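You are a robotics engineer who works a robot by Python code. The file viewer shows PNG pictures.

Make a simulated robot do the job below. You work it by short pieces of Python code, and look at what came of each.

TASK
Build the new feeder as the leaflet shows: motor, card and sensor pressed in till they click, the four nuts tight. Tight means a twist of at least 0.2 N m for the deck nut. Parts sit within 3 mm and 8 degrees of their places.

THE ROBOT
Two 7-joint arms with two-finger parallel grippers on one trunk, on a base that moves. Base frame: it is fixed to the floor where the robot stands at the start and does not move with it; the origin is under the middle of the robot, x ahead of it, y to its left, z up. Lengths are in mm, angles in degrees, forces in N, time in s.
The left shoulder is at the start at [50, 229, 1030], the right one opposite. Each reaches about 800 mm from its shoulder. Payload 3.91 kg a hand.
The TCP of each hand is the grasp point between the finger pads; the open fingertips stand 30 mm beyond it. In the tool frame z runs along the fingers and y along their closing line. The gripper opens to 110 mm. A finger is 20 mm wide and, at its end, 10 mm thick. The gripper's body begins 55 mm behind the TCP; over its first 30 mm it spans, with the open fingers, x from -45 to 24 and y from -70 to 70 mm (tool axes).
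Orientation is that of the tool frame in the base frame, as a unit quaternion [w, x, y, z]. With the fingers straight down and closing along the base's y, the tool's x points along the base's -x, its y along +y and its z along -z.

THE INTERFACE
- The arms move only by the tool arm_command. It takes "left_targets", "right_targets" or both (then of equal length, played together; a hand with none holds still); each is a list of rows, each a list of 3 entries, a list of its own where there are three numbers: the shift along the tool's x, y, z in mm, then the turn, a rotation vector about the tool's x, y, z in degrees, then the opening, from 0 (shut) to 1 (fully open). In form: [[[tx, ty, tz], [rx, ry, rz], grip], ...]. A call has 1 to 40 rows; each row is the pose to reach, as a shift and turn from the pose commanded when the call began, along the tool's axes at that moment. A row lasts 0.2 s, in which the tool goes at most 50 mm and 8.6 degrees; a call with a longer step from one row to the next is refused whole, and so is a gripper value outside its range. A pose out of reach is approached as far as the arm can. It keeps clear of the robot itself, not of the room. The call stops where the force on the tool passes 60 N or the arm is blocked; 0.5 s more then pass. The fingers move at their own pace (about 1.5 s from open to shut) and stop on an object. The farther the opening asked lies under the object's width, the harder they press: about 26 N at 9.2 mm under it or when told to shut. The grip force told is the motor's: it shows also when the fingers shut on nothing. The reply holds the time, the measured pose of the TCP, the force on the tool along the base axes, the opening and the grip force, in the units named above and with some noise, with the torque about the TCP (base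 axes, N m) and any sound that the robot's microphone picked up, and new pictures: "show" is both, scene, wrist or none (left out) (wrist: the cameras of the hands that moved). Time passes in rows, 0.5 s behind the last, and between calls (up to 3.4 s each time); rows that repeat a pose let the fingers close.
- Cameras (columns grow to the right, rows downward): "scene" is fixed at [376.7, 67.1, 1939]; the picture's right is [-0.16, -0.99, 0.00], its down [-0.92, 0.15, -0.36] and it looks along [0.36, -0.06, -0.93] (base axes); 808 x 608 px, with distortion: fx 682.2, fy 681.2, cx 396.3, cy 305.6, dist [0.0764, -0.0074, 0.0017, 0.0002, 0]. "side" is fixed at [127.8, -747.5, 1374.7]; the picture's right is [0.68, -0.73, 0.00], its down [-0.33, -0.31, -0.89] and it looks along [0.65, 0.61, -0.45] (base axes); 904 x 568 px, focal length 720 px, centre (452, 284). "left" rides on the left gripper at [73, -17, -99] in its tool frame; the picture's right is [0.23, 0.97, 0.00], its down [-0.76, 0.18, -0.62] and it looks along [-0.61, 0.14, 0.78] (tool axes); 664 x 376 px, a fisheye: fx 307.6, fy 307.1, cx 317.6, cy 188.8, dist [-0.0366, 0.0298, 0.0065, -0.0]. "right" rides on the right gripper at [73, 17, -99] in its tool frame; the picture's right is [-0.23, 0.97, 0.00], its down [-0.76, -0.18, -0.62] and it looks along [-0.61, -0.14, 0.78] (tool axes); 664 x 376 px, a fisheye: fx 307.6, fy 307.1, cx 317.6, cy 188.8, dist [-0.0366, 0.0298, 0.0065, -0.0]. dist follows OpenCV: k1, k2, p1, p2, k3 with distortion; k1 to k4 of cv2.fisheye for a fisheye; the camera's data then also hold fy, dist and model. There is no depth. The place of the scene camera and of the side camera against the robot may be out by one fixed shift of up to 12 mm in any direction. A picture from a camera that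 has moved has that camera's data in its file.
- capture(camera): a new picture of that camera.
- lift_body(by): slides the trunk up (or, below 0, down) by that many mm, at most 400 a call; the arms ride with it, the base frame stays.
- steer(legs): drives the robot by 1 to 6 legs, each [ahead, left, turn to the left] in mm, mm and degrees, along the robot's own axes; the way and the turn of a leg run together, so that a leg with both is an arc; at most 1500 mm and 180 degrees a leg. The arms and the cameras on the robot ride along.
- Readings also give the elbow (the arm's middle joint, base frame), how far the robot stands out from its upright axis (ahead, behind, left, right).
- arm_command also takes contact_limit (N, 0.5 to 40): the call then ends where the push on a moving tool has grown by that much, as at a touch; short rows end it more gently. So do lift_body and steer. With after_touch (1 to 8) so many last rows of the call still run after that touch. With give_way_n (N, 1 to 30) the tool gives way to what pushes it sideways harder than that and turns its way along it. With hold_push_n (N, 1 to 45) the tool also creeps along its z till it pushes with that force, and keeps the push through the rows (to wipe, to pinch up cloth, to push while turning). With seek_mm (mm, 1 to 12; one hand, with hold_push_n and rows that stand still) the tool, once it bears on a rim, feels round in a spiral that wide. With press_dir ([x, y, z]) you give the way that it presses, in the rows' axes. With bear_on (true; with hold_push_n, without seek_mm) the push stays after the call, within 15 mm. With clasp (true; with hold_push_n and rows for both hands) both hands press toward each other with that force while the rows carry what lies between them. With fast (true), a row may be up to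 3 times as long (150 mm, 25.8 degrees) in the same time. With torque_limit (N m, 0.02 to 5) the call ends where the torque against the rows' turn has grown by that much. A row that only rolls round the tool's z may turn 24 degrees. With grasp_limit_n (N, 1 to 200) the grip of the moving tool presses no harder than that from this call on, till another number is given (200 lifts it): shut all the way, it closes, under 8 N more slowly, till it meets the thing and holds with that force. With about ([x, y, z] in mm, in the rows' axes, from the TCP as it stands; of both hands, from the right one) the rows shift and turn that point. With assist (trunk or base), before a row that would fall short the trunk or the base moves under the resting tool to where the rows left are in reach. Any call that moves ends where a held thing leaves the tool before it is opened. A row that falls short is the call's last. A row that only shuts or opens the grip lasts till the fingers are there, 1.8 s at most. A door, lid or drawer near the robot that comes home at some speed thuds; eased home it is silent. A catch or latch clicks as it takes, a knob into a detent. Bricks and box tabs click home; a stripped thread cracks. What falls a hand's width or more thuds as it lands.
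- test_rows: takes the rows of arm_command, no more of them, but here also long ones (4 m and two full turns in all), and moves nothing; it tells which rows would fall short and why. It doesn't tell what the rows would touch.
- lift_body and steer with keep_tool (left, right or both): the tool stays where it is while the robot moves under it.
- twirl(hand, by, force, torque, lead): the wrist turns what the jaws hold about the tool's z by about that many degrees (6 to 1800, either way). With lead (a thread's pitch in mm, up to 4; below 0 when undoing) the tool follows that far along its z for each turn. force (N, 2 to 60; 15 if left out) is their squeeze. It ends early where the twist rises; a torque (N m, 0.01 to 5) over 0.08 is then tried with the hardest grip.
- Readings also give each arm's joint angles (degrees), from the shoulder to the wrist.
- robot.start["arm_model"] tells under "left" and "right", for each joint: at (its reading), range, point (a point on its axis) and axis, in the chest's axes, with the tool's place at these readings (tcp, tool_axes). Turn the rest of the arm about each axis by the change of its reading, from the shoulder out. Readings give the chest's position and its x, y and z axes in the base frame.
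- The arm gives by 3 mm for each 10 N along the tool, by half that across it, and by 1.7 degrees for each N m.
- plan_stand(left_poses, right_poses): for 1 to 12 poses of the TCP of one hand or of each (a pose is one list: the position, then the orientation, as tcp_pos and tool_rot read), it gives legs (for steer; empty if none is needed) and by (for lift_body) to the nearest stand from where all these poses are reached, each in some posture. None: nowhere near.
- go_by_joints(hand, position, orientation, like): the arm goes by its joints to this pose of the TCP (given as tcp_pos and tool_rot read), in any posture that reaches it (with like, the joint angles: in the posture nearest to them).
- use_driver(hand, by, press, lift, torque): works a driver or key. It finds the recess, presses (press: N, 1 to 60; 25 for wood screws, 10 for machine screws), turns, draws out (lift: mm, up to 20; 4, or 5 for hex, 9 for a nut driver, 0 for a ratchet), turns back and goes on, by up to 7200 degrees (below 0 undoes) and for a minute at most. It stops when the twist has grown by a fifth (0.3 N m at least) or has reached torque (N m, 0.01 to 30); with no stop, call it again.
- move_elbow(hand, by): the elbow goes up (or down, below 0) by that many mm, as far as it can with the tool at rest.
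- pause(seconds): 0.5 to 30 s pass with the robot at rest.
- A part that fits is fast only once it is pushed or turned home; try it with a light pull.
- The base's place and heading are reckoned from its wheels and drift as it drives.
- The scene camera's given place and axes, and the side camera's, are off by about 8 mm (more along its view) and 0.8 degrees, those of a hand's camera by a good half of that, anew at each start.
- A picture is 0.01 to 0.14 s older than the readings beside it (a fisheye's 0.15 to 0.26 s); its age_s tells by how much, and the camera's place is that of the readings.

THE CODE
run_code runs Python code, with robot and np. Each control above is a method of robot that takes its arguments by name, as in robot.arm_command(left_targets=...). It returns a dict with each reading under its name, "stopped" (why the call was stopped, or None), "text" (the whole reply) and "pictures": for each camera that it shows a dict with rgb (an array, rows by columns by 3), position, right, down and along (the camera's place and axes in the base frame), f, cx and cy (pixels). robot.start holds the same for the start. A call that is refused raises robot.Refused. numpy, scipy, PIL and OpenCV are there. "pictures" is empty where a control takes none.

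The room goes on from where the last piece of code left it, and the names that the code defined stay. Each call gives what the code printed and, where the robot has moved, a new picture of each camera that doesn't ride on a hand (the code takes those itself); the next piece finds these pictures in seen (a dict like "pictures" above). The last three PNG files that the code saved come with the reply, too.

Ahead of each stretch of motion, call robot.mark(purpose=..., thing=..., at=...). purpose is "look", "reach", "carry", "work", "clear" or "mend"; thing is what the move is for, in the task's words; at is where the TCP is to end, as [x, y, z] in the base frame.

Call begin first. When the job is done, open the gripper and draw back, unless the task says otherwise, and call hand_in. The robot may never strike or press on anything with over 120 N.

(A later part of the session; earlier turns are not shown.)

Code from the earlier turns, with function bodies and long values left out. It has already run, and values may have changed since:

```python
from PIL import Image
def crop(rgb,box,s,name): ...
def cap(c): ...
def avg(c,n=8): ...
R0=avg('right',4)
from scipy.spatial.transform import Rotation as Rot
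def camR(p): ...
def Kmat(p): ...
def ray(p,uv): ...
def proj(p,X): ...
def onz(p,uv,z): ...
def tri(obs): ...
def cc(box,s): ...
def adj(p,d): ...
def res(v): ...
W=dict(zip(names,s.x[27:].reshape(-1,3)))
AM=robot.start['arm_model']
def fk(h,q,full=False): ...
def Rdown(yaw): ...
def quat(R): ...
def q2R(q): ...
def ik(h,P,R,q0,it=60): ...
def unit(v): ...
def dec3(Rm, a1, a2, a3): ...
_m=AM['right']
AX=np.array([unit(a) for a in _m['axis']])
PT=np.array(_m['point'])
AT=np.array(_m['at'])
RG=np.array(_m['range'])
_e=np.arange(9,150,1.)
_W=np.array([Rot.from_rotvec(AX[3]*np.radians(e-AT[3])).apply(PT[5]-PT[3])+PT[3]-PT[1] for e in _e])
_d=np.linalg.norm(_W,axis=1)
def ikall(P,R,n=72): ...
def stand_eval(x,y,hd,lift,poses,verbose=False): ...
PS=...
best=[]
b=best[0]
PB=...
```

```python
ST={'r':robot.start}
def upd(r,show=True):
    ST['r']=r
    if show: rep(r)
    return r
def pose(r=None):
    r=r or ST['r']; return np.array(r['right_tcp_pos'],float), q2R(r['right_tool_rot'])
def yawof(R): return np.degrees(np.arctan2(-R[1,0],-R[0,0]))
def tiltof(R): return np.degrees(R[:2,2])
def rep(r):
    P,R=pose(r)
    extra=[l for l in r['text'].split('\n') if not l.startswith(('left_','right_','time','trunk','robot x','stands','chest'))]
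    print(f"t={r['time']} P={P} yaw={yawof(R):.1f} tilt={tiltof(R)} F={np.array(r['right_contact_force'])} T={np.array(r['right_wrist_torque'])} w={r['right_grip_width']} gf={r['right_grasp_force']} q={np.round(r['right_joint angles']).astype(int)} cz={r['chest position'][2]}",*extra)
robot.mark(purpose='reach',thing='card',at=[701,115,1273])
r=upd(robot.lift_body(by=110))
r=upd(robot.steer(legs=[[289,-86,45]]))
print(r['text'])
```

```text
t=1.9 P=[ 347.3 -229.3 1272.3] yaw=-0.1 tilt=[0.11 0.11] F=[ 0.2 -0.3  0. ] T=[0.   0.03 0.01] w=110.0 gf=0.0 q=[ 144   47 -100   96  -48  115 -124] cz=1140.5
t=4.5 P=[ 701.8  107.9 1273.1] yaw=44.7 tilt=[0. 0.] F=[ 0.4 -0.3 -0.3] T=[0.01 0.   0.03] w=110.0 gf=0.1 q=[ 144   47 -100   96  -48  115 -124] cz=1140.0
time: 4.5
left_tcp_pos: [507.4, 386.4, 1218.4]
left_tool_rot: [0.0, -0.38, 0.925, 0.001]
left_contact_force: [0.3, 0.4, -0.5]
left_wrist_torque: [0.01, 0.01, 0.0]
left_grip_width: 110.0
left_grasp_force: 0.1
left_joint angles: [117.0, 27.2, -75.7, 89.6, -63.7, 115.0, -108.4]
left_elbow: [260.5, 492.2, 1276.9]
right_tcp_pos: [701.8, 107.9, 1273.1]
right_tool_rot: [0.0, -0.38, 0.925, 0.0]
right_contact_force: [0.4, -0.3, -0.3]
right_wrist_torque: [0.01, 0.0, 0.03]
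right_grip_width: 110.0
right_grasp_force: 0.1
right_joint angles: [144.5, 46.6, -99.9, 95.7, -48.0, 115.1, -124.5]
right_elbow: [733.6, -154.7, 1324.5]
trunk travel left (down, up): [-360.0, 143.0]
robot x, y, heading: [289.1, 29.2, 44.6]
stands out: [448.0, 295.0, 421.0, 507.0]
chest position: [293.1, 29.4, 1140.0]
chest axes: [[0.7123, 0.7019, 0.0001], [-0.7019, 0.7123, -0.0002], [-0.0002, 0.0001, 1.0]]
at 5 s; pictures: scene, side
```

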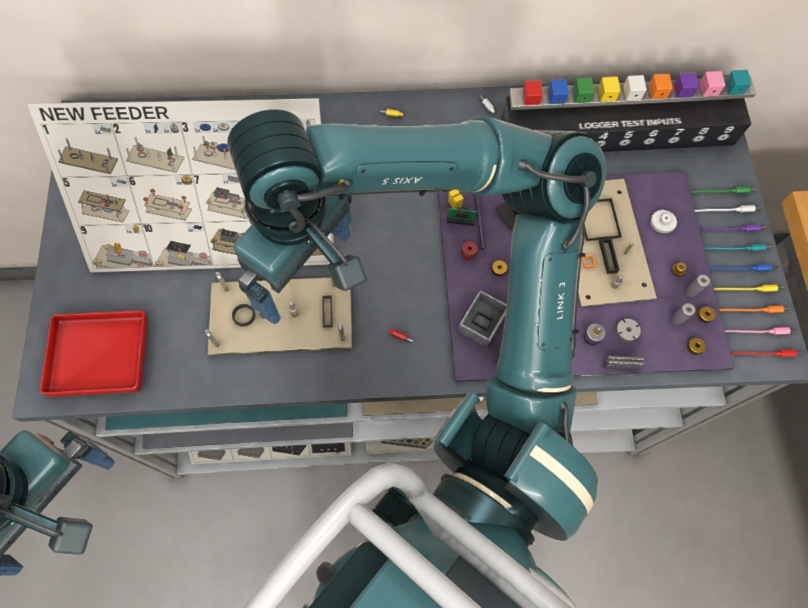

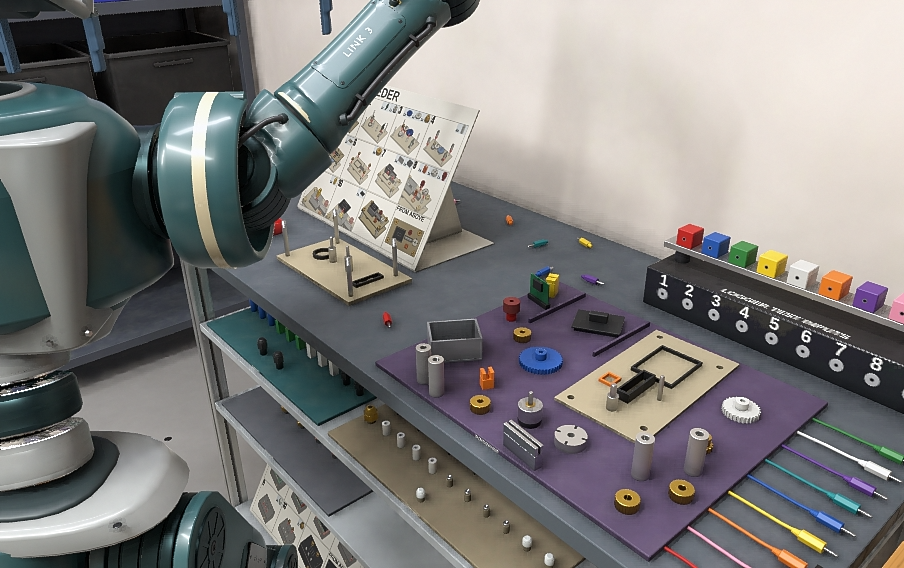

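```python
def s2R(s): return Rot.from_rotvec(np.radians([s[4],s[5],0])).as_matrix()@Rdown(s[3])
def R2s(P,R,yref=None):
    z=R[:,2]; ax=np.cross([0,0,-1.],z); n=np.linalg.norm(ax); rv=ax/n*np.arcsin(min(1,n)) if n>1e-9 else np.zeros(3)
    y=yawof(Rot.from_rotvec(-rv).as_matrix()@R)
    if yref is not None: y=(y-yref+180)%360-180+yref
    return np.r_[P,y,np.degrees(rv[:2])]
CMD={'s':R2s(*pose()),'g':1.0}
def S(x,y,z,yaw,tx=0,ty=0): return np.array([x,y,z,yaw,tx,ty],float)
def meas(): return R2s(*pose(),CMD['s'][3])
def mkpath(wps,blend=40,step=44,rstep=8.0,ease=True,s0=None):
    pts=[CMD['s'] if s0 is None else s0]+[np.array(w,float) for w in wps]
    def dist(a,b): return max(np.linalg.norm((b-a)[:3])/step,np.linalg.norm((b-a)[3:])/rstep)
    dense=[pts[0]]; 
    bl=blend if np.ndim(blend) else [blend]*len(pts)
    for i in range(1,len(pts)-1):
        a,b,c=pts[i-1:i+2]
        fa=min(.5 if i>1 else .9,bl[i-1]/max(np.linalg.norm((b-a)[:3]),1e-6)); fc=min(.5 if i<len(pts)-2 else .9,bl[i-1]/max(np.linalg.norm((c-b)[:3]),1e-6))
        p0=b+(a-b)*fa; p2=b+(c-b)*fc
        for t in np.linspace(0,1,15): dense.append((1-t)**2*p0+2*t*(1-t)*b+t*t*p2)
    dense.append(pts[-1]); dense=np.array(dense)
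    L=np.r_[0,np.cumsum([dist(a,b)+1e-9 for a,b in zip(dense[:-1],dense[1:])])]; T=L[-1]
    if ease:
        n=int(np.ceil(T+1.6)) if T>0.3 else 1
        while True:
            v=np.minimum(1,np.minimum((np.arange(n)+.8)/2,(n-np.arange(n)-.4)/2.5))
            if v.sum()>=T: break
            n+=1
    else:
        n=max(1,int(np.ceil(T-1e-6))); v=np.ones(n)
    u=np.cumsum(v)/v.sum()*T
    return np.array([np.interp(u,L,dense[:,k]) for k in range(6)]).T
def torows(ss,g,s0=None):
    s0=CMD['s'] if s0 is None else s0; R0_=s2R(s0); g=np.broadcast_to(g,(len(ss),))
    return [[(R0_.T@(s[:3]-s0[:3])).tolist(),Rot.from_matrix(R0_.T@s2R(s)).as_rotvec(degrees=True).tolist(),float(np.clip(gi,0,1))] for s,gi in zip(ss,g)]
def test(wps,**k):
    ss=mkpath(wps,**k); r=robot.test_rows(right_targets=torows(ss,CMD['g'])); print(len(ss),'rows:',r['text'])
def send(ss,g=None,show=True,**k):
    g=CMD['g'] if g is None else g
    r=upd(robot.arm_command(right_targets=torows(ss,g),**k),show)
    CMD['g']=float(np.ravel(g)[-1])
    if r['stopped'] or any(x in k for x in ('hold_push_n','give_way_n')): CMD['s']=R2s(*pose(),ss[-1][3])
    else: CMD['s']=np.array(ss[-1])
    if r['stopped']: print('STOPPED',r['stopped'])
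    return r
def go(wps,g=None,blend=40,step=44,rstep=8.0,gfrom=0,ease=True,**k):
    ss=mkpath(wps,blend,step,rstep,ease); gs=np.full(len(ss),CMD['g'])
    if g is not None: gs[gfrom:]=g
    while len(ss)>40:
        r=send(ss[:40],gs[:40],**k); ss=ss[40:]; gs=gs[40:]
        if r['stopped']: return r
    return send(ss,gs,**k)
PICS={}
def snap(name,n=3):
    p=avg('right',n); PICS[name]=p; p['s']=meas(); p['w']=ST['r']['right_grip_width']; p['name']=name; return p
def view(p,name='a.png',box=(0,0,664,300),s=2.2,flip=False):
    x0,y0,x1,y1=box
    im=Image.fromarray(p['rgb'][y0:y1,x0:x1]).resize((int(round((x1-x0)*s)),int(round((y1-y0)*s))),Image.BICUBIC)
    if flip: im=im.rotate(180)
    im.save(name)
def campose(s):
    R=s2R(s); Rc=np.array([[-0.2285,0.9735,0],[-0.7612,-0.1791,-0.6234],[-0.6071,-0.1419,0.7819]]).T
    q=dict(R0); q['position']=s[:3]+R@[73.5,17,-98]; q['right'],q['down'],q['along']=(R@Rc).T; return q
def leaf(u,v): return W['leafTL']+(W['leafTR']-W['leafTL'])*u+(W['leafBL']-W['leafTL'])*v
nl=unit(np.cross(W['leafBL']-W['leafTL'],W['leafTR']-W['leafTL'])); print(nl)
look=S(955,285,1062,-7,-4,-33)
c=campose(look); print('cam',c['position'],'dist',(c['position']-W['leafTL'])@nl,'tip dist',(look[:3]+30*s2R(look)[:,2]-W['leafTL'])@nl)
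for nm,uv in {'2':(.38,.3),'2icon':(.43,.17),'3':(.62,.3),'7':(.62,.57),'7icon':(.68,.45),'8':(.86,.57),'6':(.38,.57)}.items(): print(nm,proj(c,leaf(*uv)))
test([look])
p=snap('s0'); view(p)
```

```text
[-0.86  0.11  0.49]
cam [ 842.72  315.85 1103.69] dist 227.2843945790713 tip dist 79.84901670204913
2 [408.91 125.78]
2icon [390.21 182.31]
3 [276.34 151.48]
7 [256.12  49.99]
7icon [234.21 102.15]
8 [151.2   87.72]
6 [386.11  21.83]
11 rows: every row is in reach
at 5 s; pictures: scene, side, a.png
```

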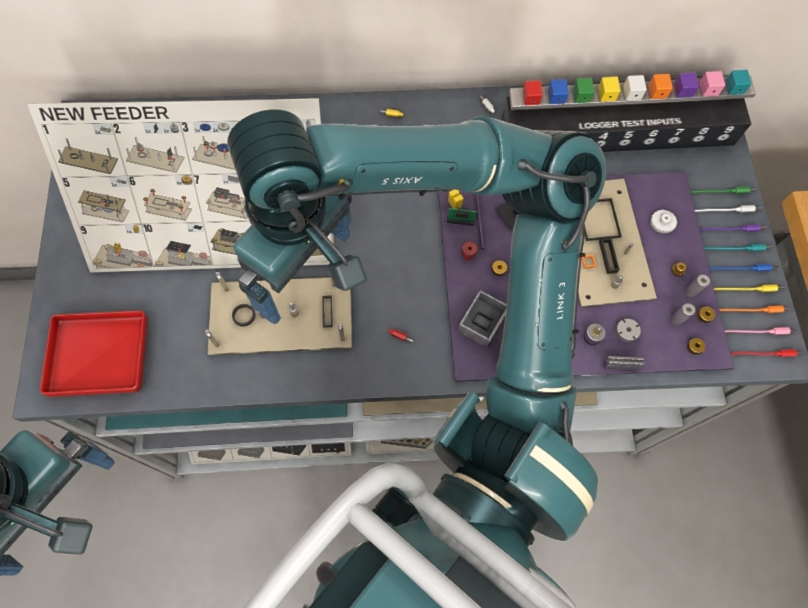

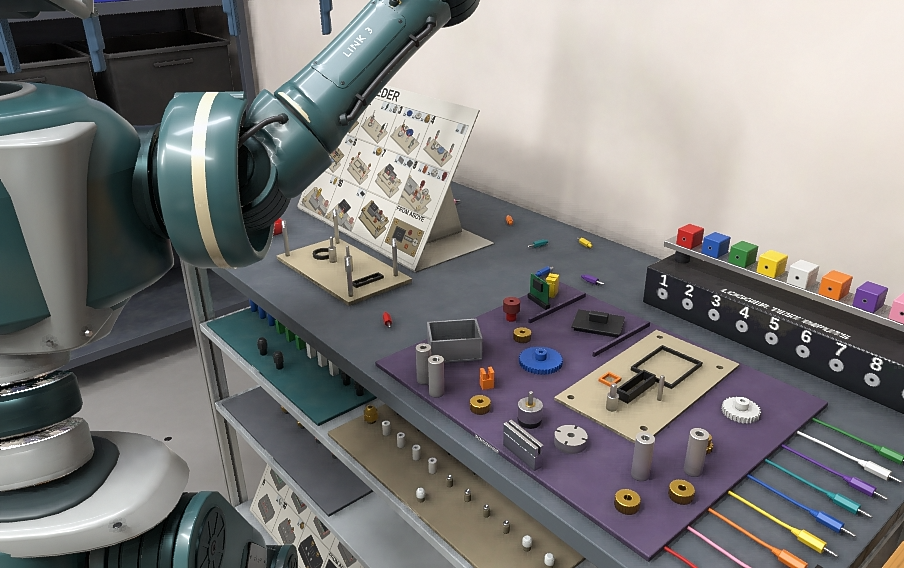

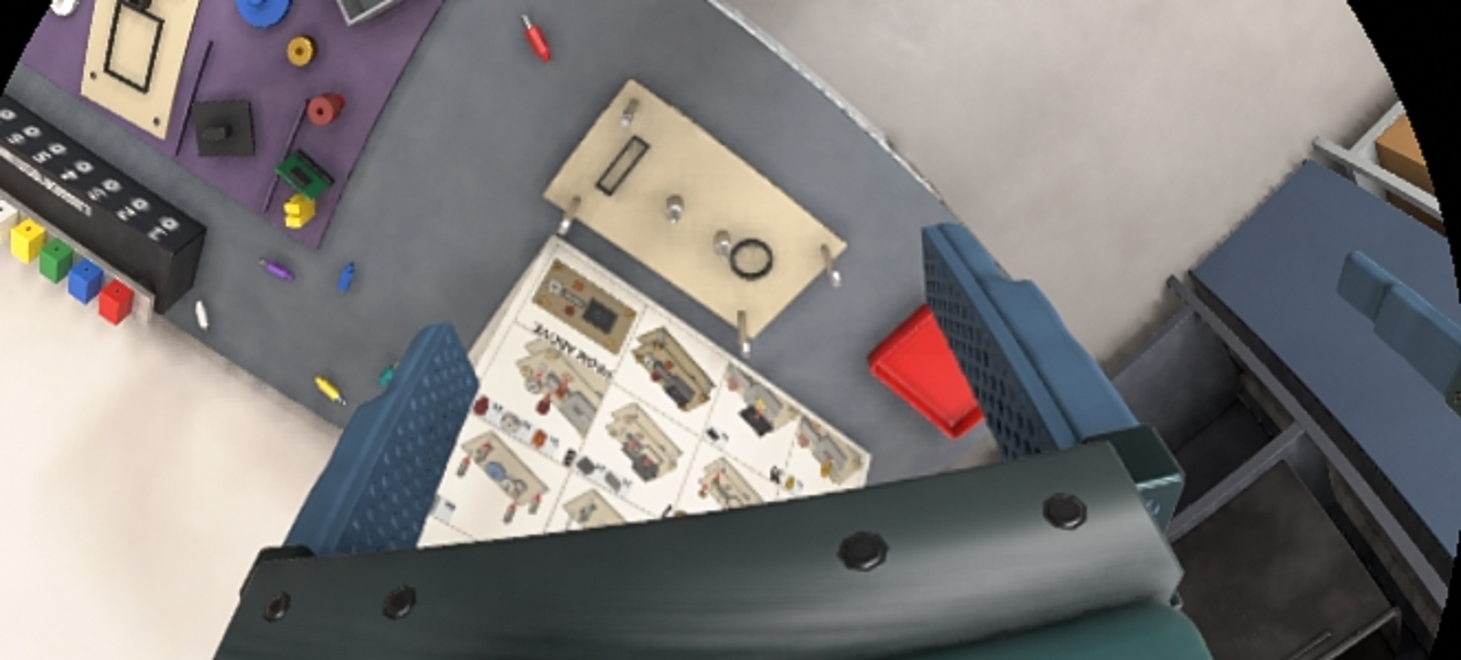

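```python
look=S(980,296,1050,-7,-4,-33)
print('tip dist',(look[:3]+30*s2R(look)[:,2]-W['leafTL'])@nl)
robot.mark(purpose='look',thing='leaflet',at=look[:3].tolist())
go([look])
p=snap('s1',6); view(p,'a.png',(60,0,600,260),2.8,True)
view(p,'b.png',(300,70,470,220),8,True)
view(p,'c.png',(90,0,320,130),6.5,True)
```

```text
tip dist 53.500601547130834
t=7.1 P=[ 980.4  297.6 1049.5] yaw=-6.9 tilt=[31.03 -3.75] F=[-0.2  0.3 -0.2] T=[ 0.02 -0.03  0.03] w=110.0 gf=0.2 q=[ 110   20 -123   51  -92   77  -98] cz=1139.2 right joints allow a turn about the tool's z of: [270.0, -70.0]
at 7 s; pictures: scene, side, a.png, b.png, c.png
```

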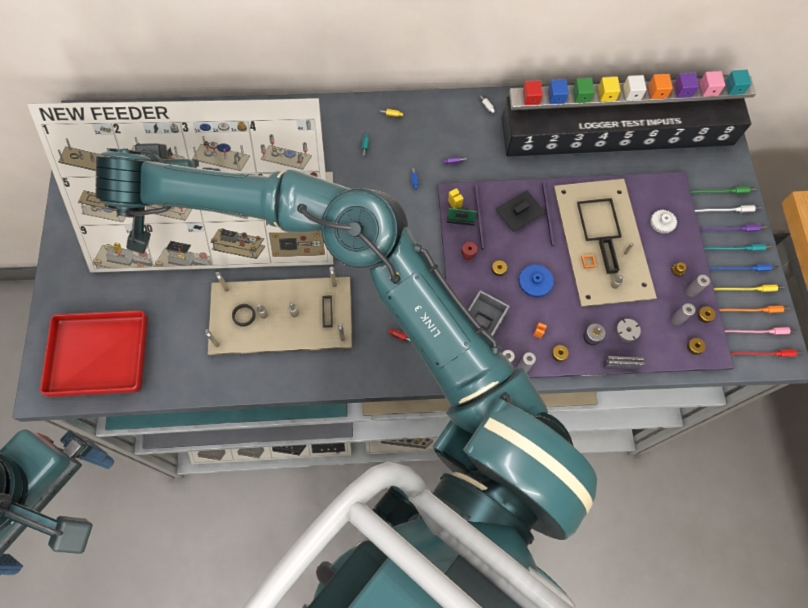

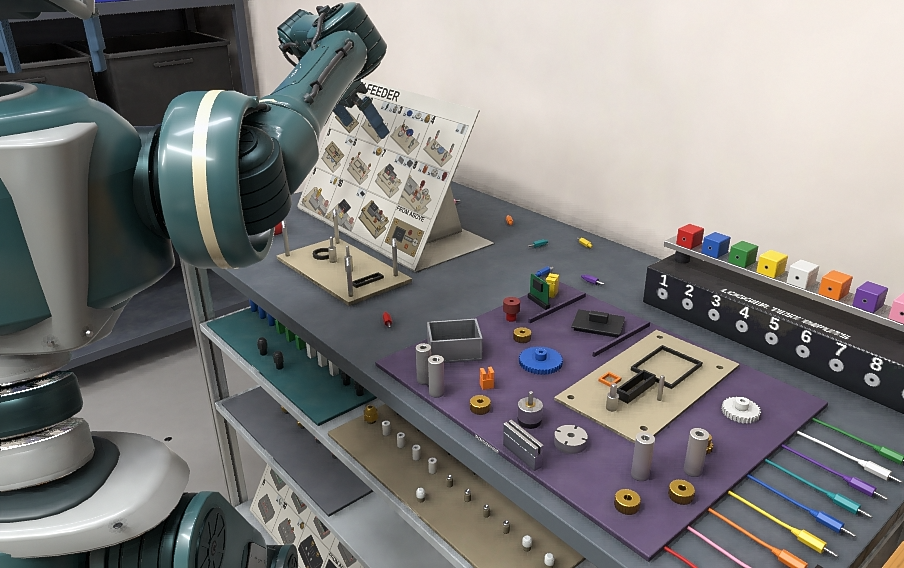

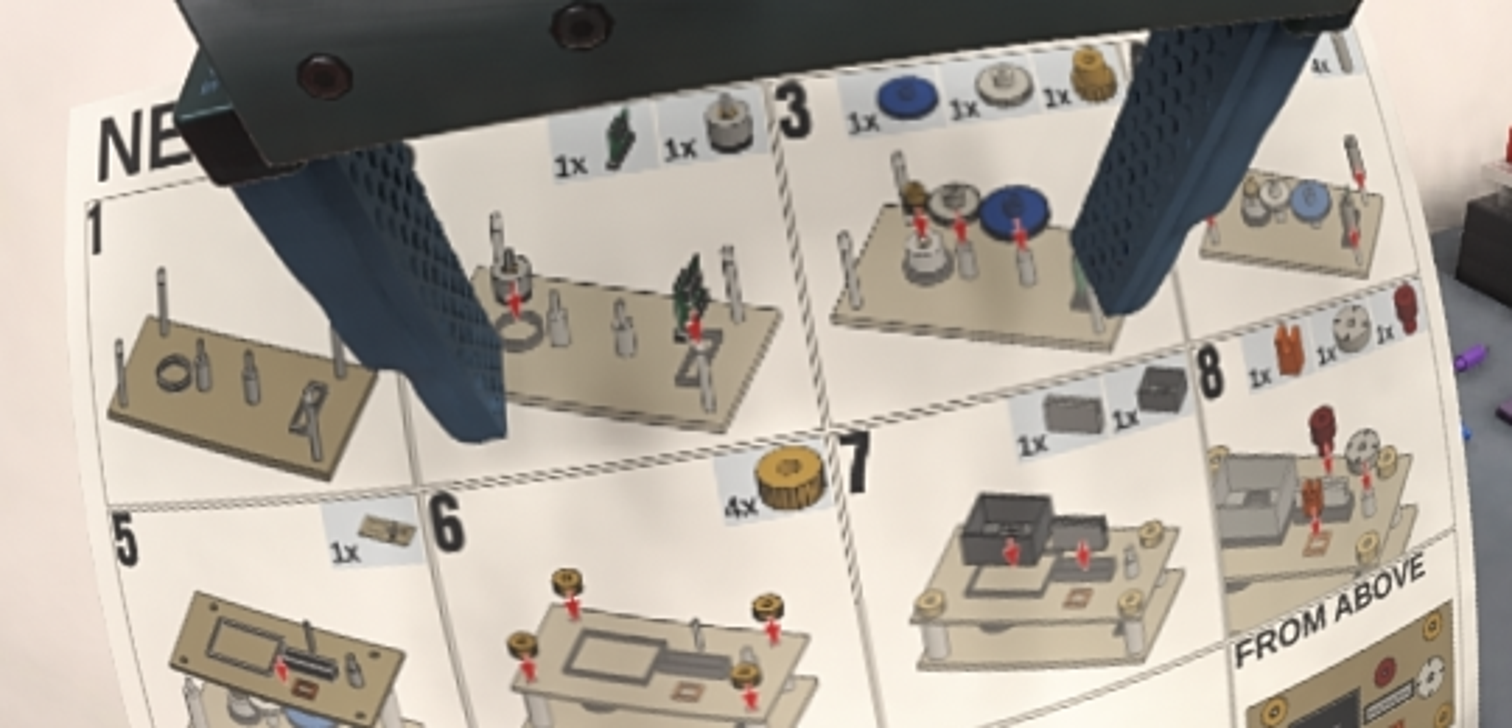

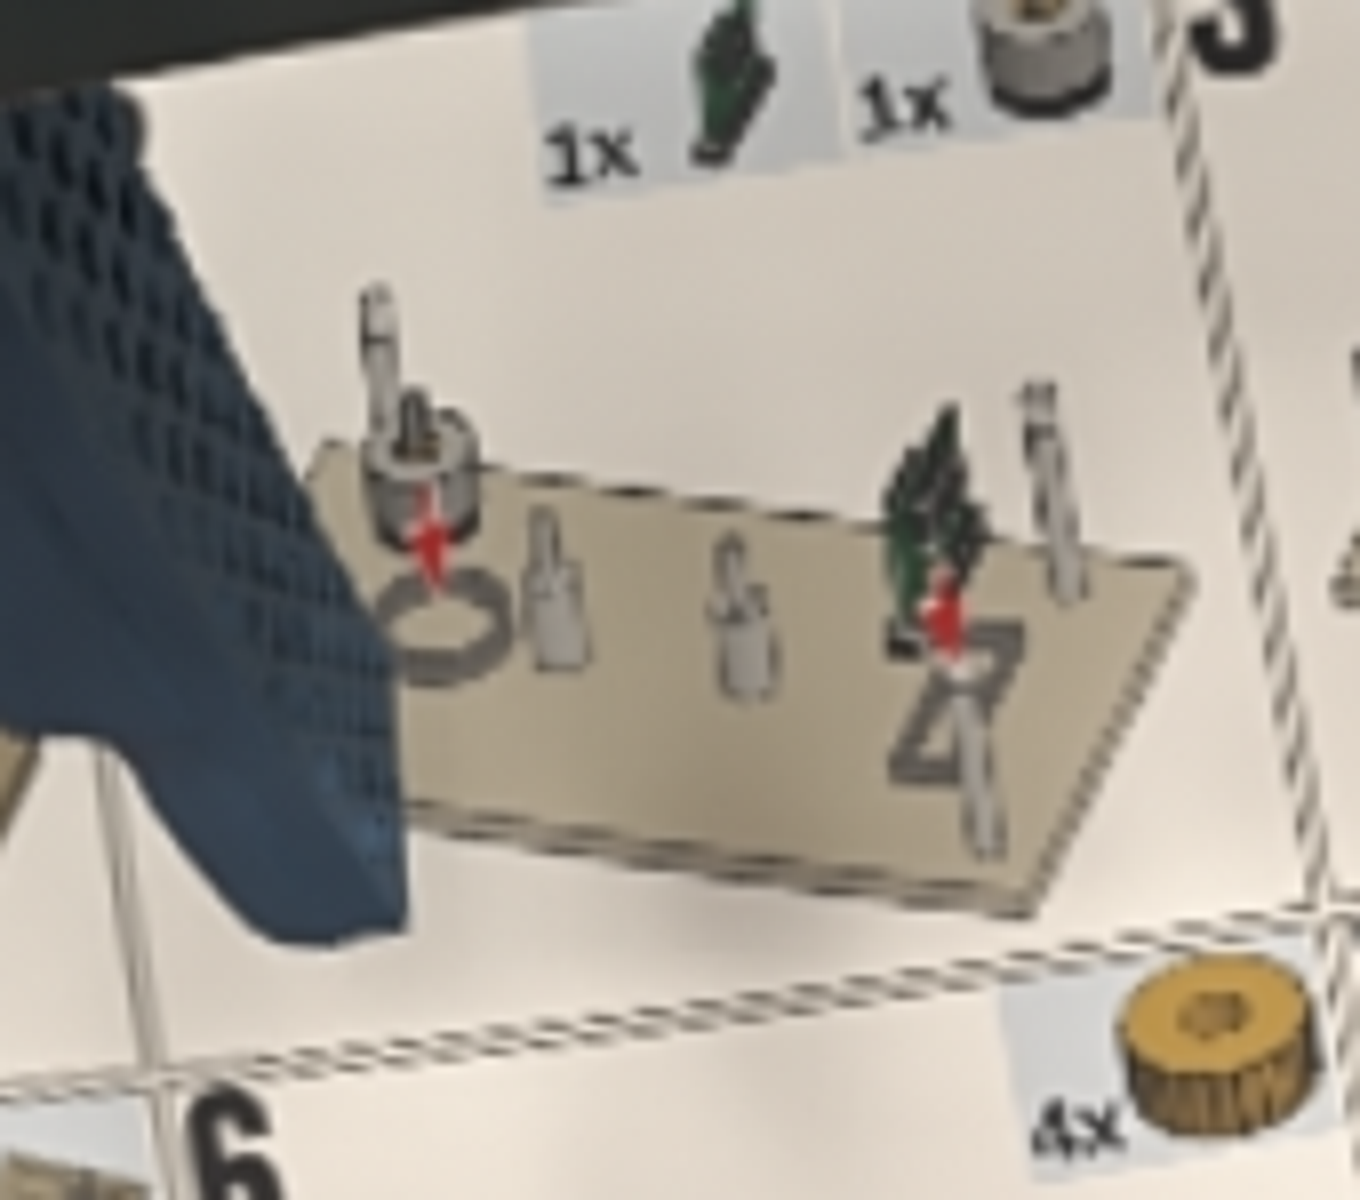

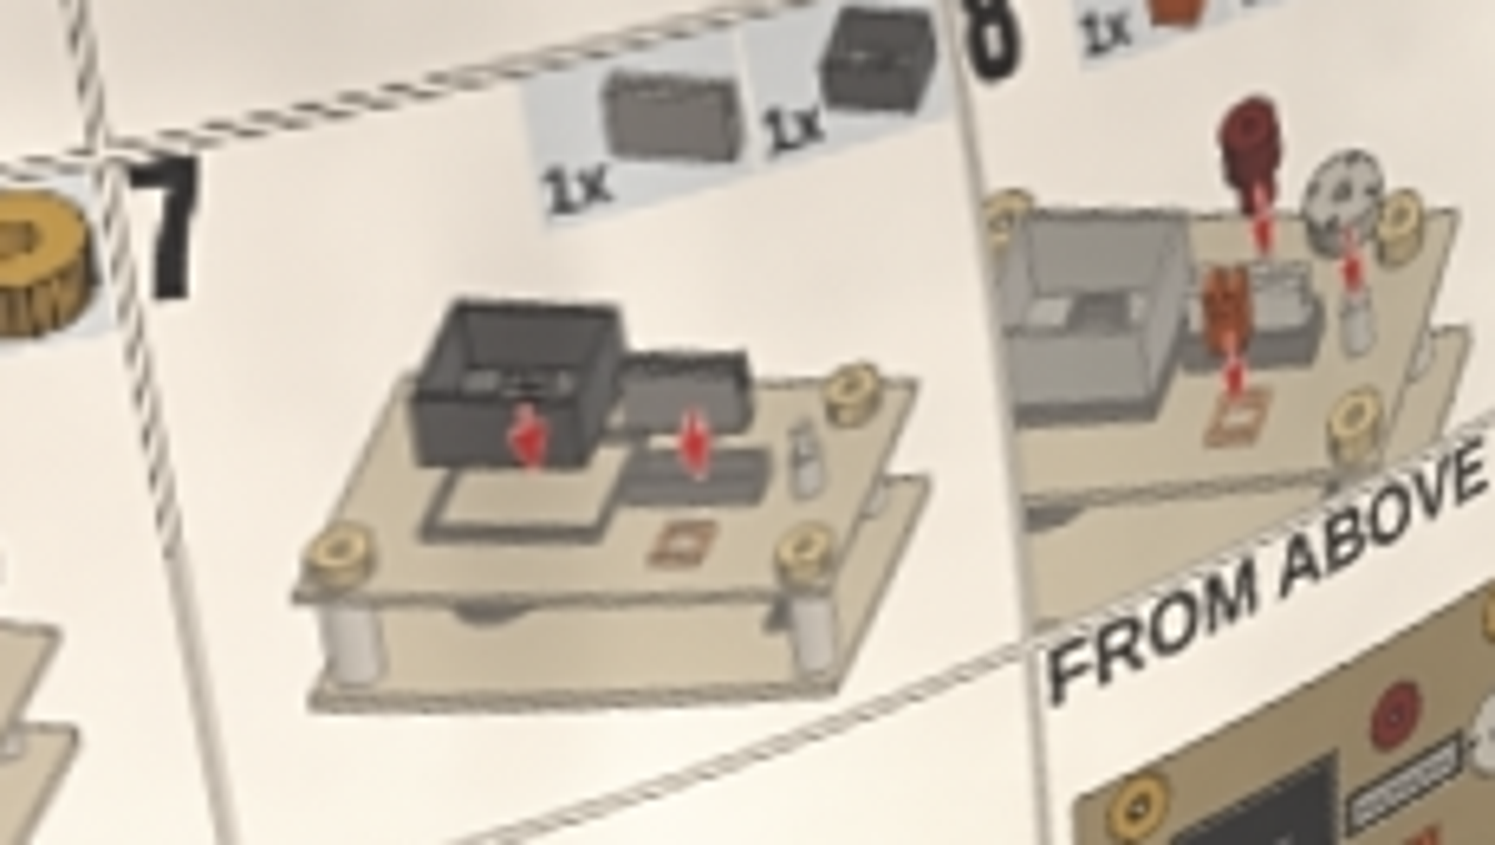

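```python
p=PICS['s1']
def enh(p,box,s,name,flip=True,gam=0.55):
    x0,y0,x1,y1=box; a=(p['rgb'][y0:y1,x0:x1]/255.)**gam*255
    im=Image.fromarray(a.astype(np.uint8)).resize((int((x1-x0)*s),int((y1-y0)*s)),Image.LANCZOS)
    (im.rotate(180) if flip else im).save(name)
enh(p,(335,125,400,230),13,'a.png')
l2=S(925,165,972,-7,-4,-30)
c=campose(l2); print('tip dist',(l2[:3]+30*s2R(l2)[:,2]-W['leafTL'])@nl)
for nm,uv in {'7':(.62,.57),'8':(.86,.57),'8icon':(.8,.45),'top':(.86,.85),'fin':(.62,.85),'10':(.38,.85),'9':(.14,.85)}.items(): print(nm,proj(c,leaf(*uv)))
test([l2])
```

```text
tip dist 49.42951664537904
7 [451.58 133.26]
8 [300.14 160.27]
8icon [348.36 207.69]
top [277.31  38.97]
fin [423.95  12.61]
10 [543.32   8.17]
9 [626.52  11.99]
6 rows: every row is in reach
at 7 s; pictures: scene, side, a.png
```

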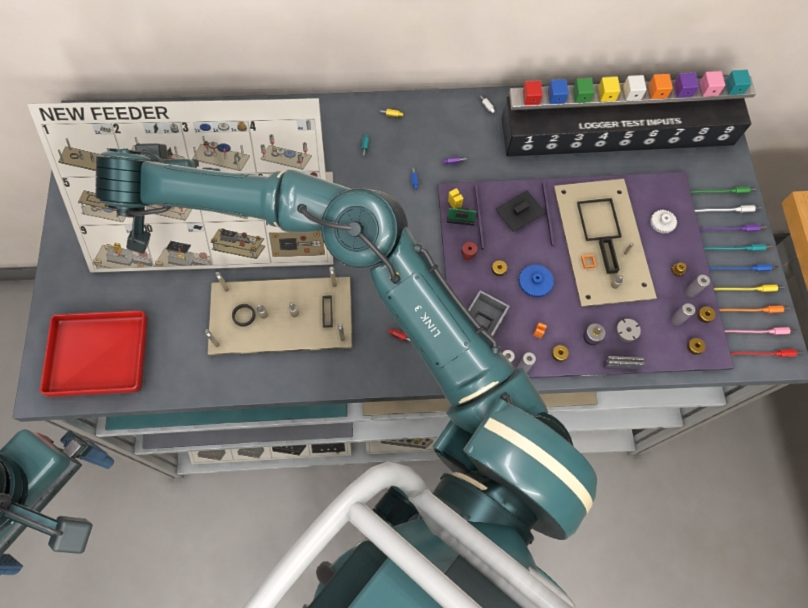

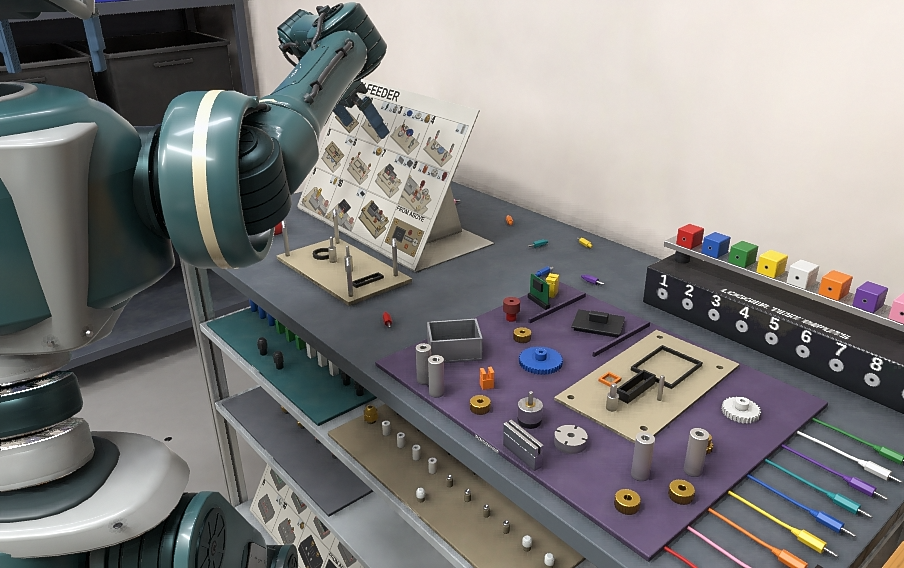

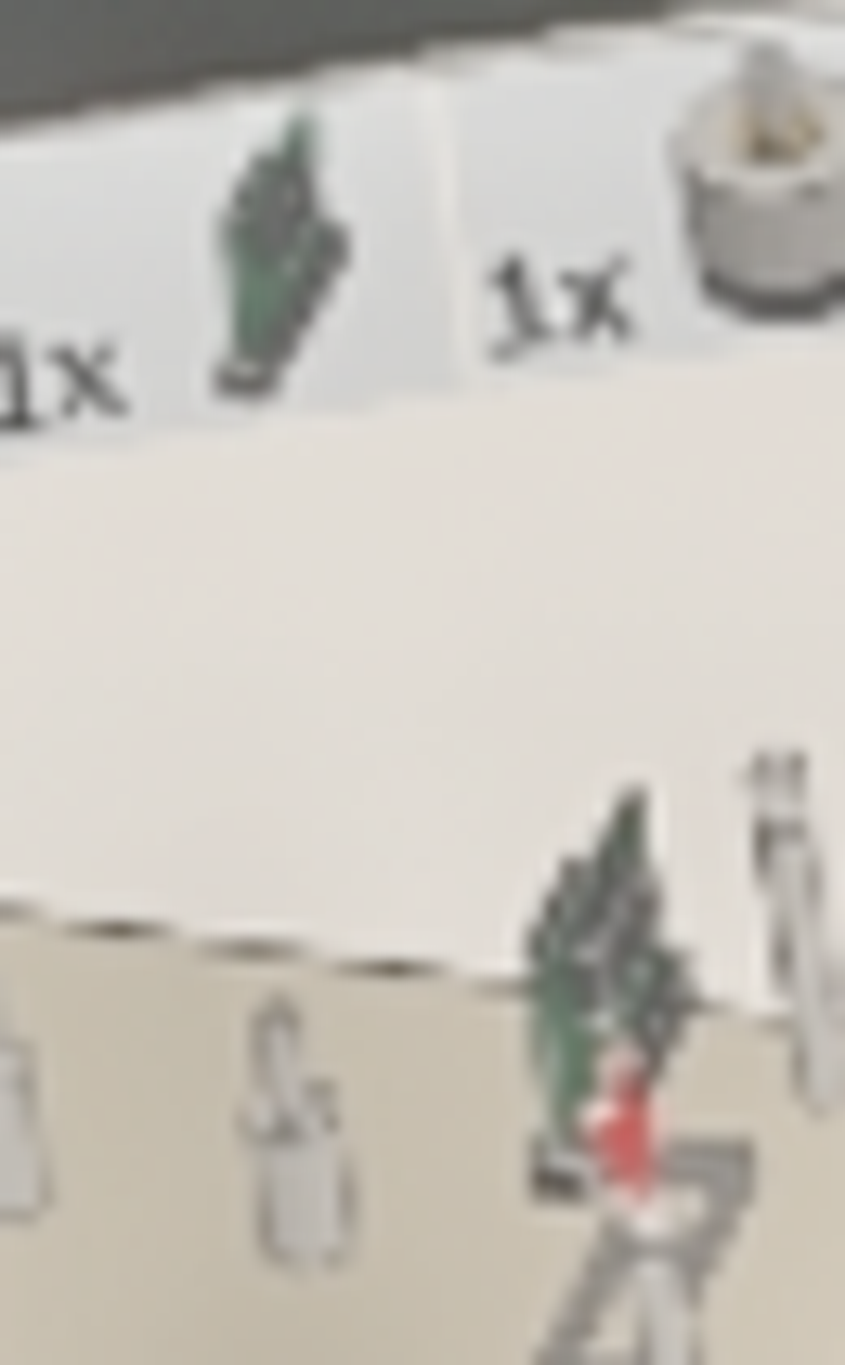

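```python
l2=S(920,172,962,-7,-3.5,-28)
print('tip dist',(l2[:3]+30*s2R(l2)[:,2]-W['leafTL'])@nl)
robot.mark(purpose='look',thing='leaflet',at=l2[:3].tolist())
go([l2])
p=snap('s2',6); view(p,'a.png',(160,0,664,260),3,True)
view(p,'b.png',(215,0,395,235),6.5,True)
view(p,'c.png',(370,0,664,120),5.2,True)
```

```text
tip dist 50.09781143095076
t=8.6 P=[920.5 173.9 961.4] yaw=-6.9 tilt=[27.07 -3.07] F=[ 0.1 -0.5  0.2] T=[ 0.   -0.04  0.  ] w=110.0 gf=0.0 q=[ 112   47 -123   95 -105   76  -79] cz=1141.0 right joints allow a turn about the tool's z of: [260.0, -90.0]
at 9 s; pictures: scene, side, a.png, b.png, c.png
```

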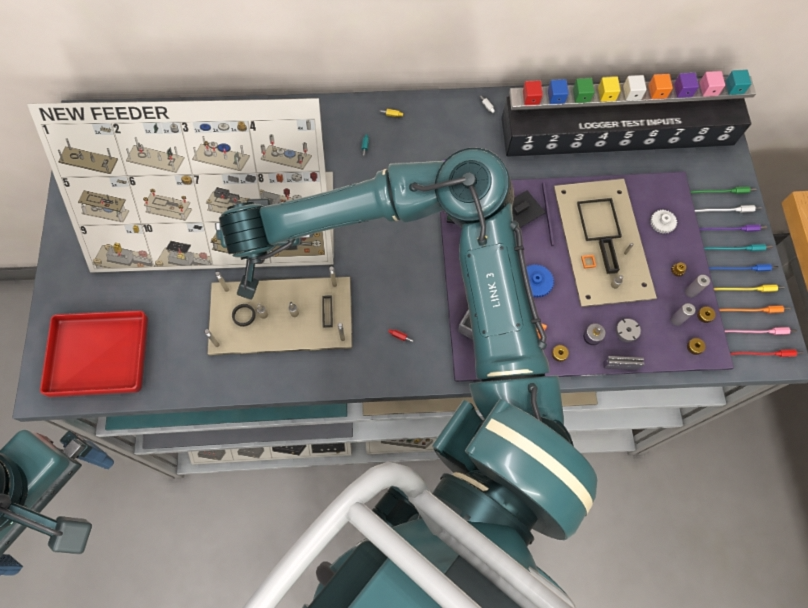

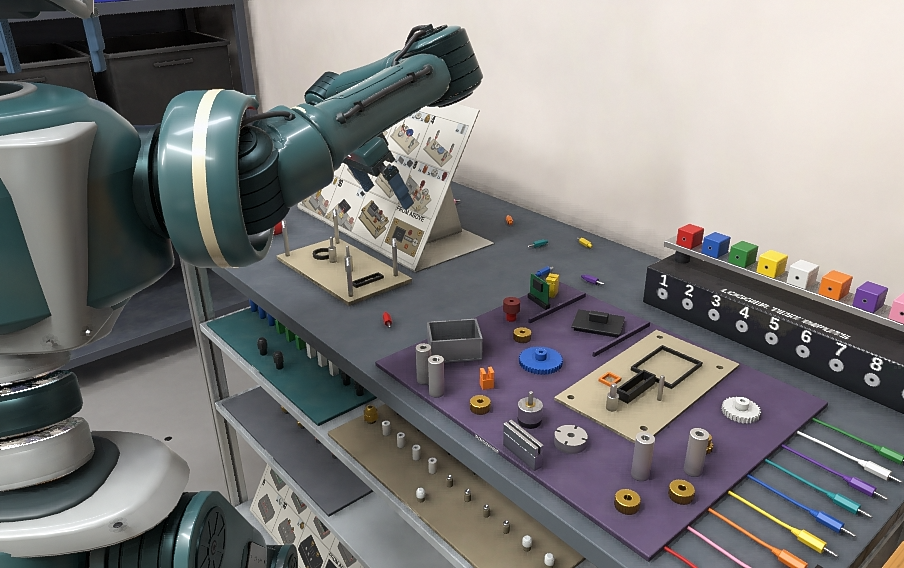

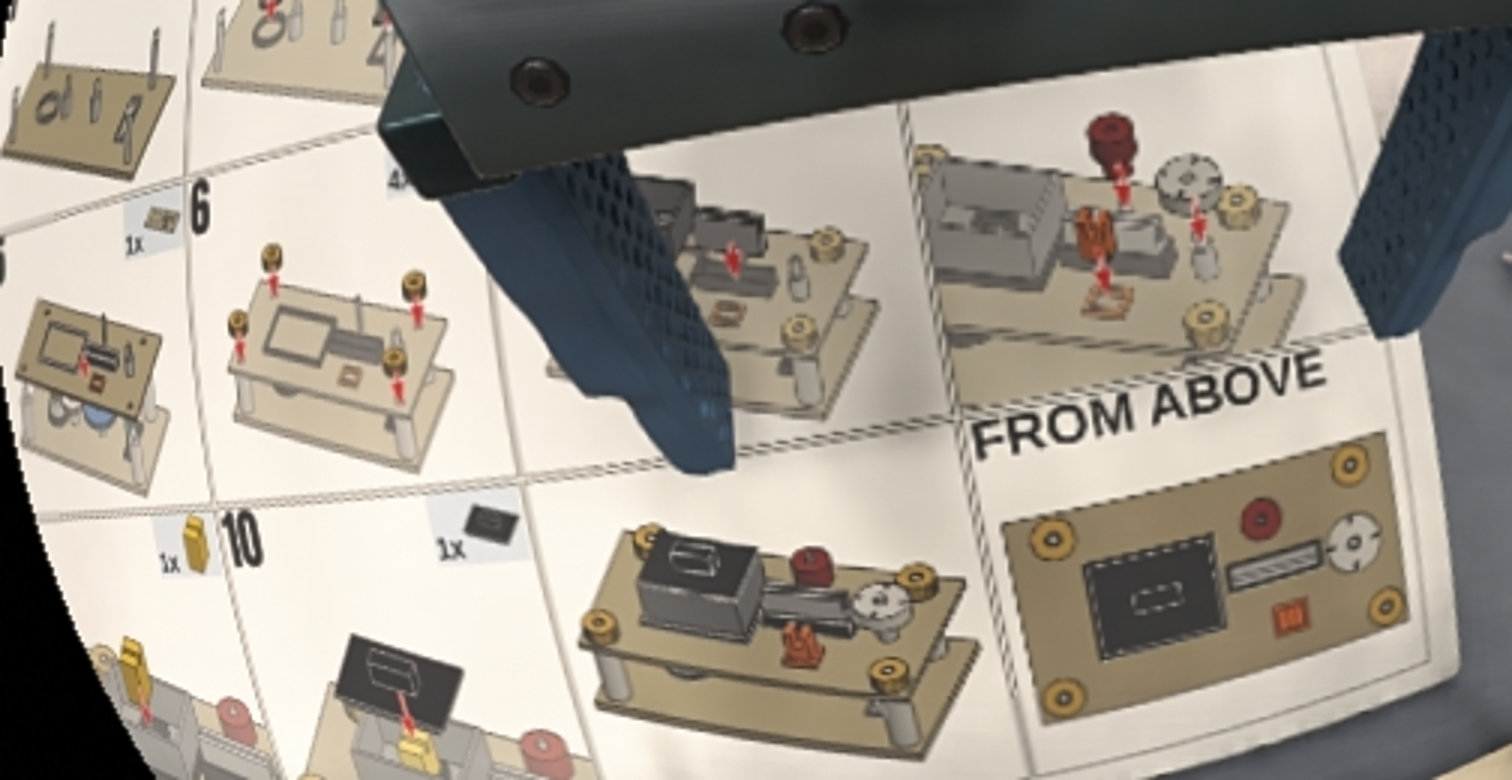

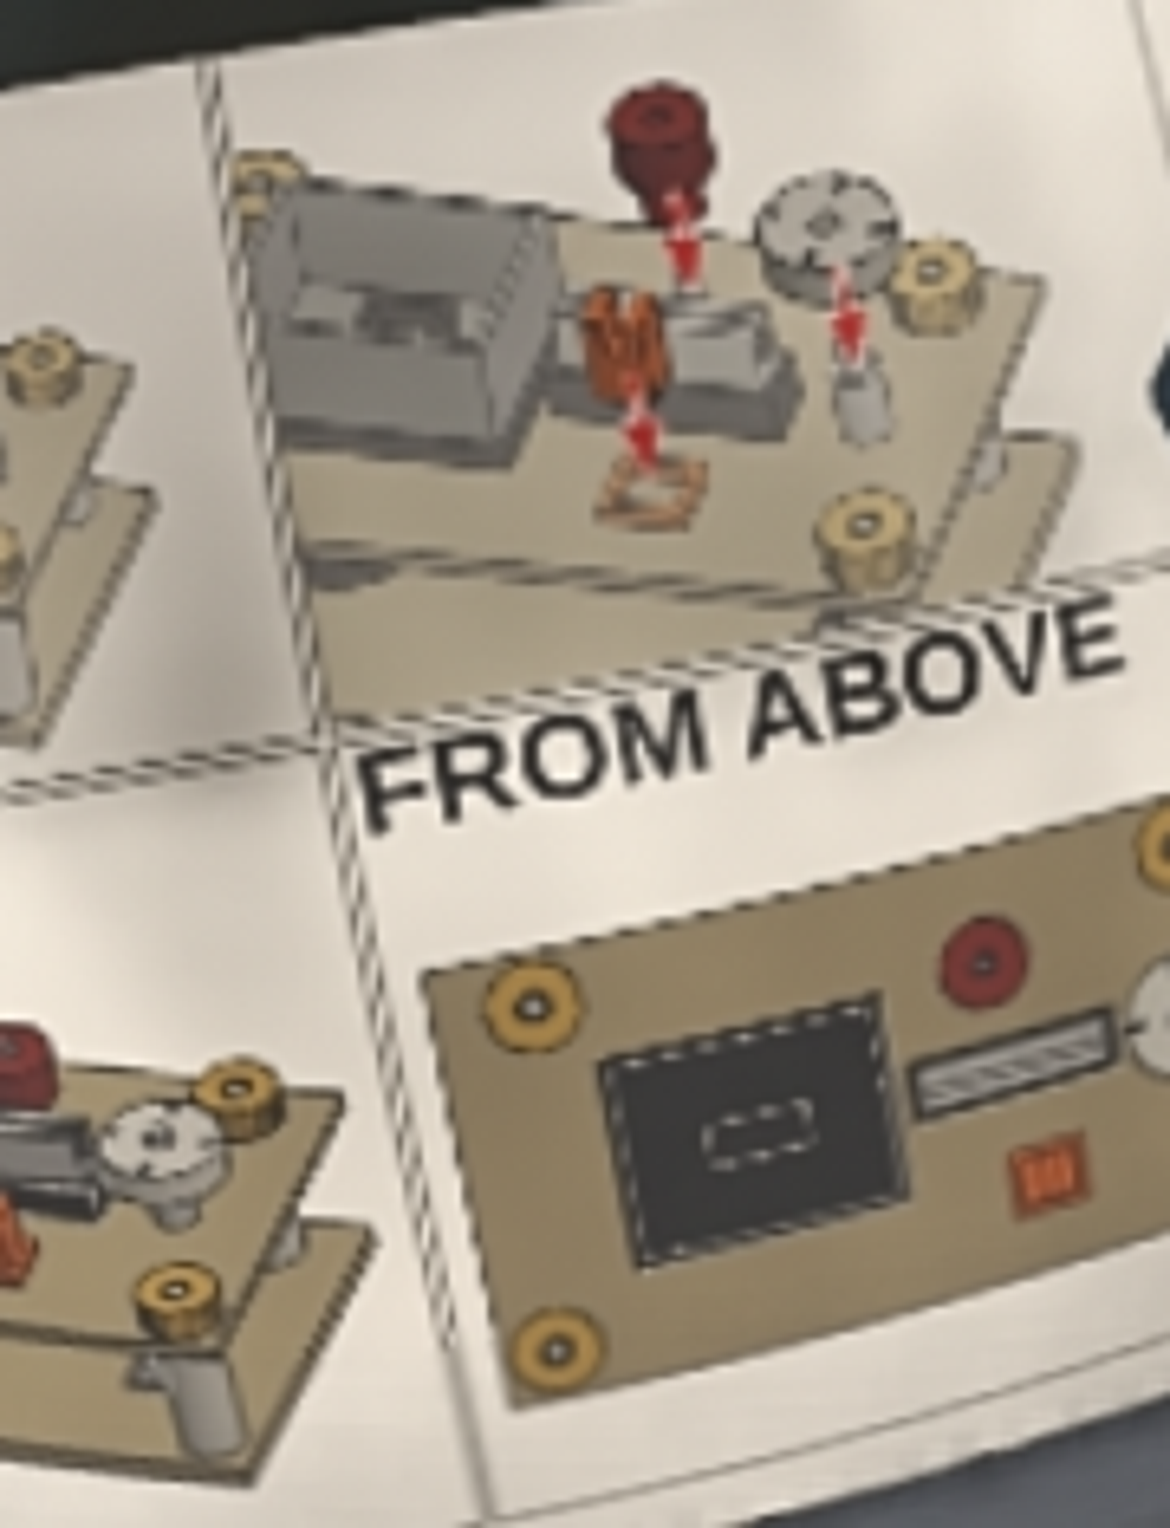

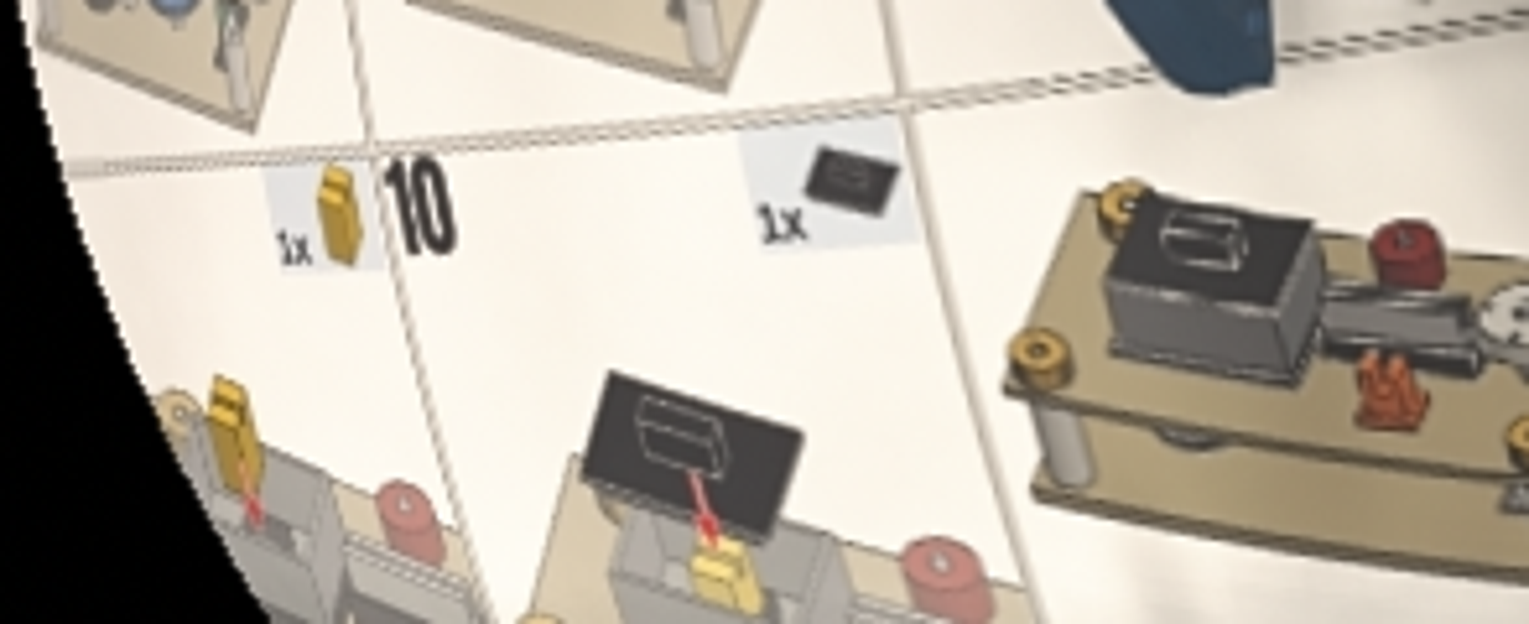

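```python
def handpts(w):
    pts=[]
    for sy in (1,-1):
        for sx in (10,-10):
            pts+=[(sx,sy*(w/2+10),30),(sx,sy*w/2,30),(sx,sy*(w/2+16),0),(sx,sy*(w/2+18),-50)]
        for x in (-45,24): pts+=[(x,sy*72,-55),(x,sy*72,-100)]
    pts+=[(73+a,17+b,-99+c) for a in (-25,28) for b in (-25,25) for c in (-25,20)]
    return np.array(pts,float)
eu=unit(W['leafTR']-W['leafTL']); ev=unit(W['leafBL']-W['leafTL'])
def leafclear(ss,w=110):
    m=1e9
    for s in ss:
        X=s[:3]+handpts(w)@s2R(s).T-W['leafTL']; u=X@eu; v=X@ev; n=X@nl
        du=np.maximum(0,np.maximum(-u,u-424)); dv=np.maximum(0,np.maximum(-v,v-303))
        d=np.where((du==0)&(dv==0),n,np.sqrt(du**2+dv**2+n**2)); m=min(m,d.min())
    return round(m,1)
wp=[S(900,20,962,-35,-1,-10),S(958,-154,932,-106.6)]
ss=mkpath(wp,blend=100); print(leafclear(ss,110)); test(wp,blend=100)
if leafclear(ss)>25:
    robot.mark(purpose='reach',thing='card',at=[958,-154,932])
    go(wp,g=26/110,blend=100)
    p=snap('c0',4); view(p,'a.png')
```

```text
16.9
15 rows: every row is in reach
at 9 s; pictures: scene, side
```

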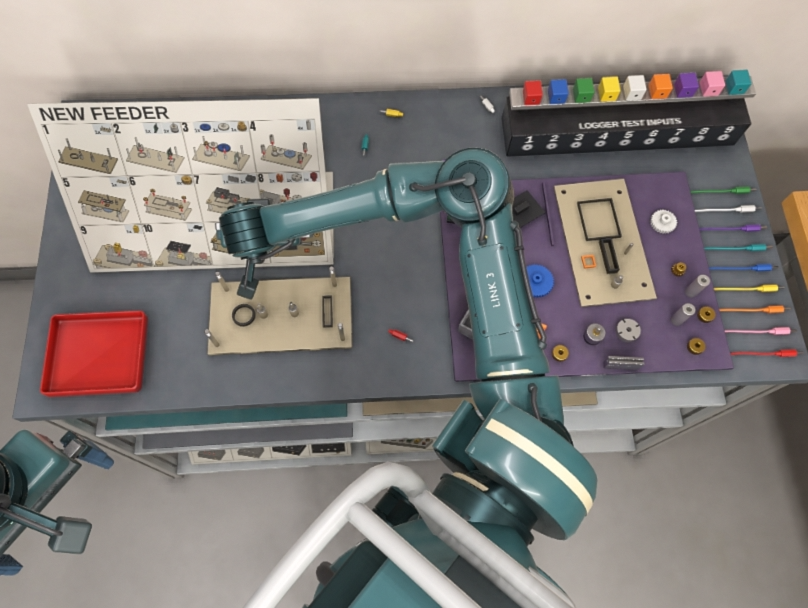

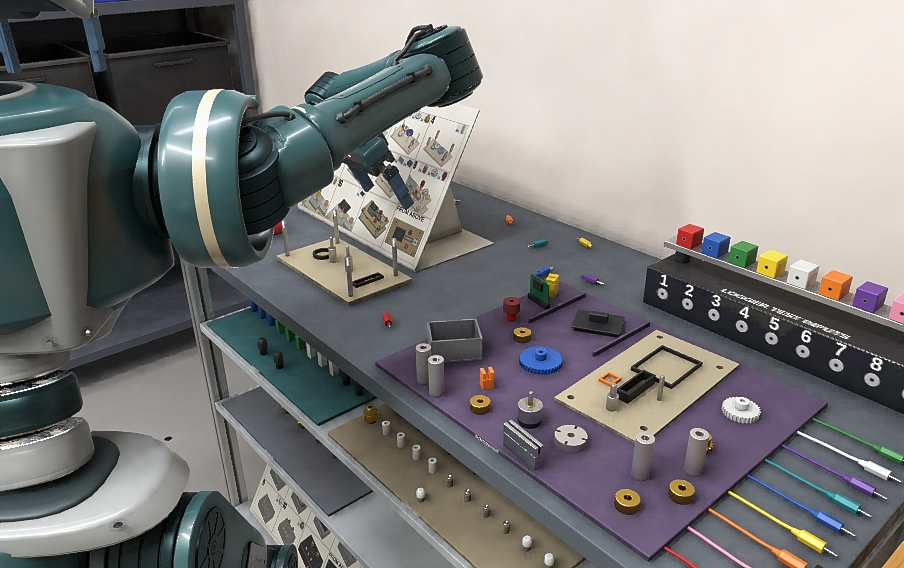

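```python
wp=[S(890,0,962,-22,-1,-10),S(958,-154,932,-106.6)]
ss=mkpath(wp,blend=90); print(leafclear(ss,110))
if leafclear(ss)>25:
    robot.mark(purpose='reach',thing='card',at=[958,-154,932])
    go(wp,g=26/110,blend=90)
    p=snap('c0',4); view(p,'a.png')
```

```text
34.8
t=12.2 P=[ 958.  -153.   931.6] yaw=-106.7 tilt=[-0.14  0.18] F=[ 0.4 -0.9  0.1] T=[ 0.01 -0.01 -0.03] w=26.4 gf=0.1 q=[ 114   94 -115   86  -91   88  -36] cz=1141.0 right joints allow a turn about the tool's z of: [200.0, -130.0]
at 12 s; pictures: scene, side, a.png
```

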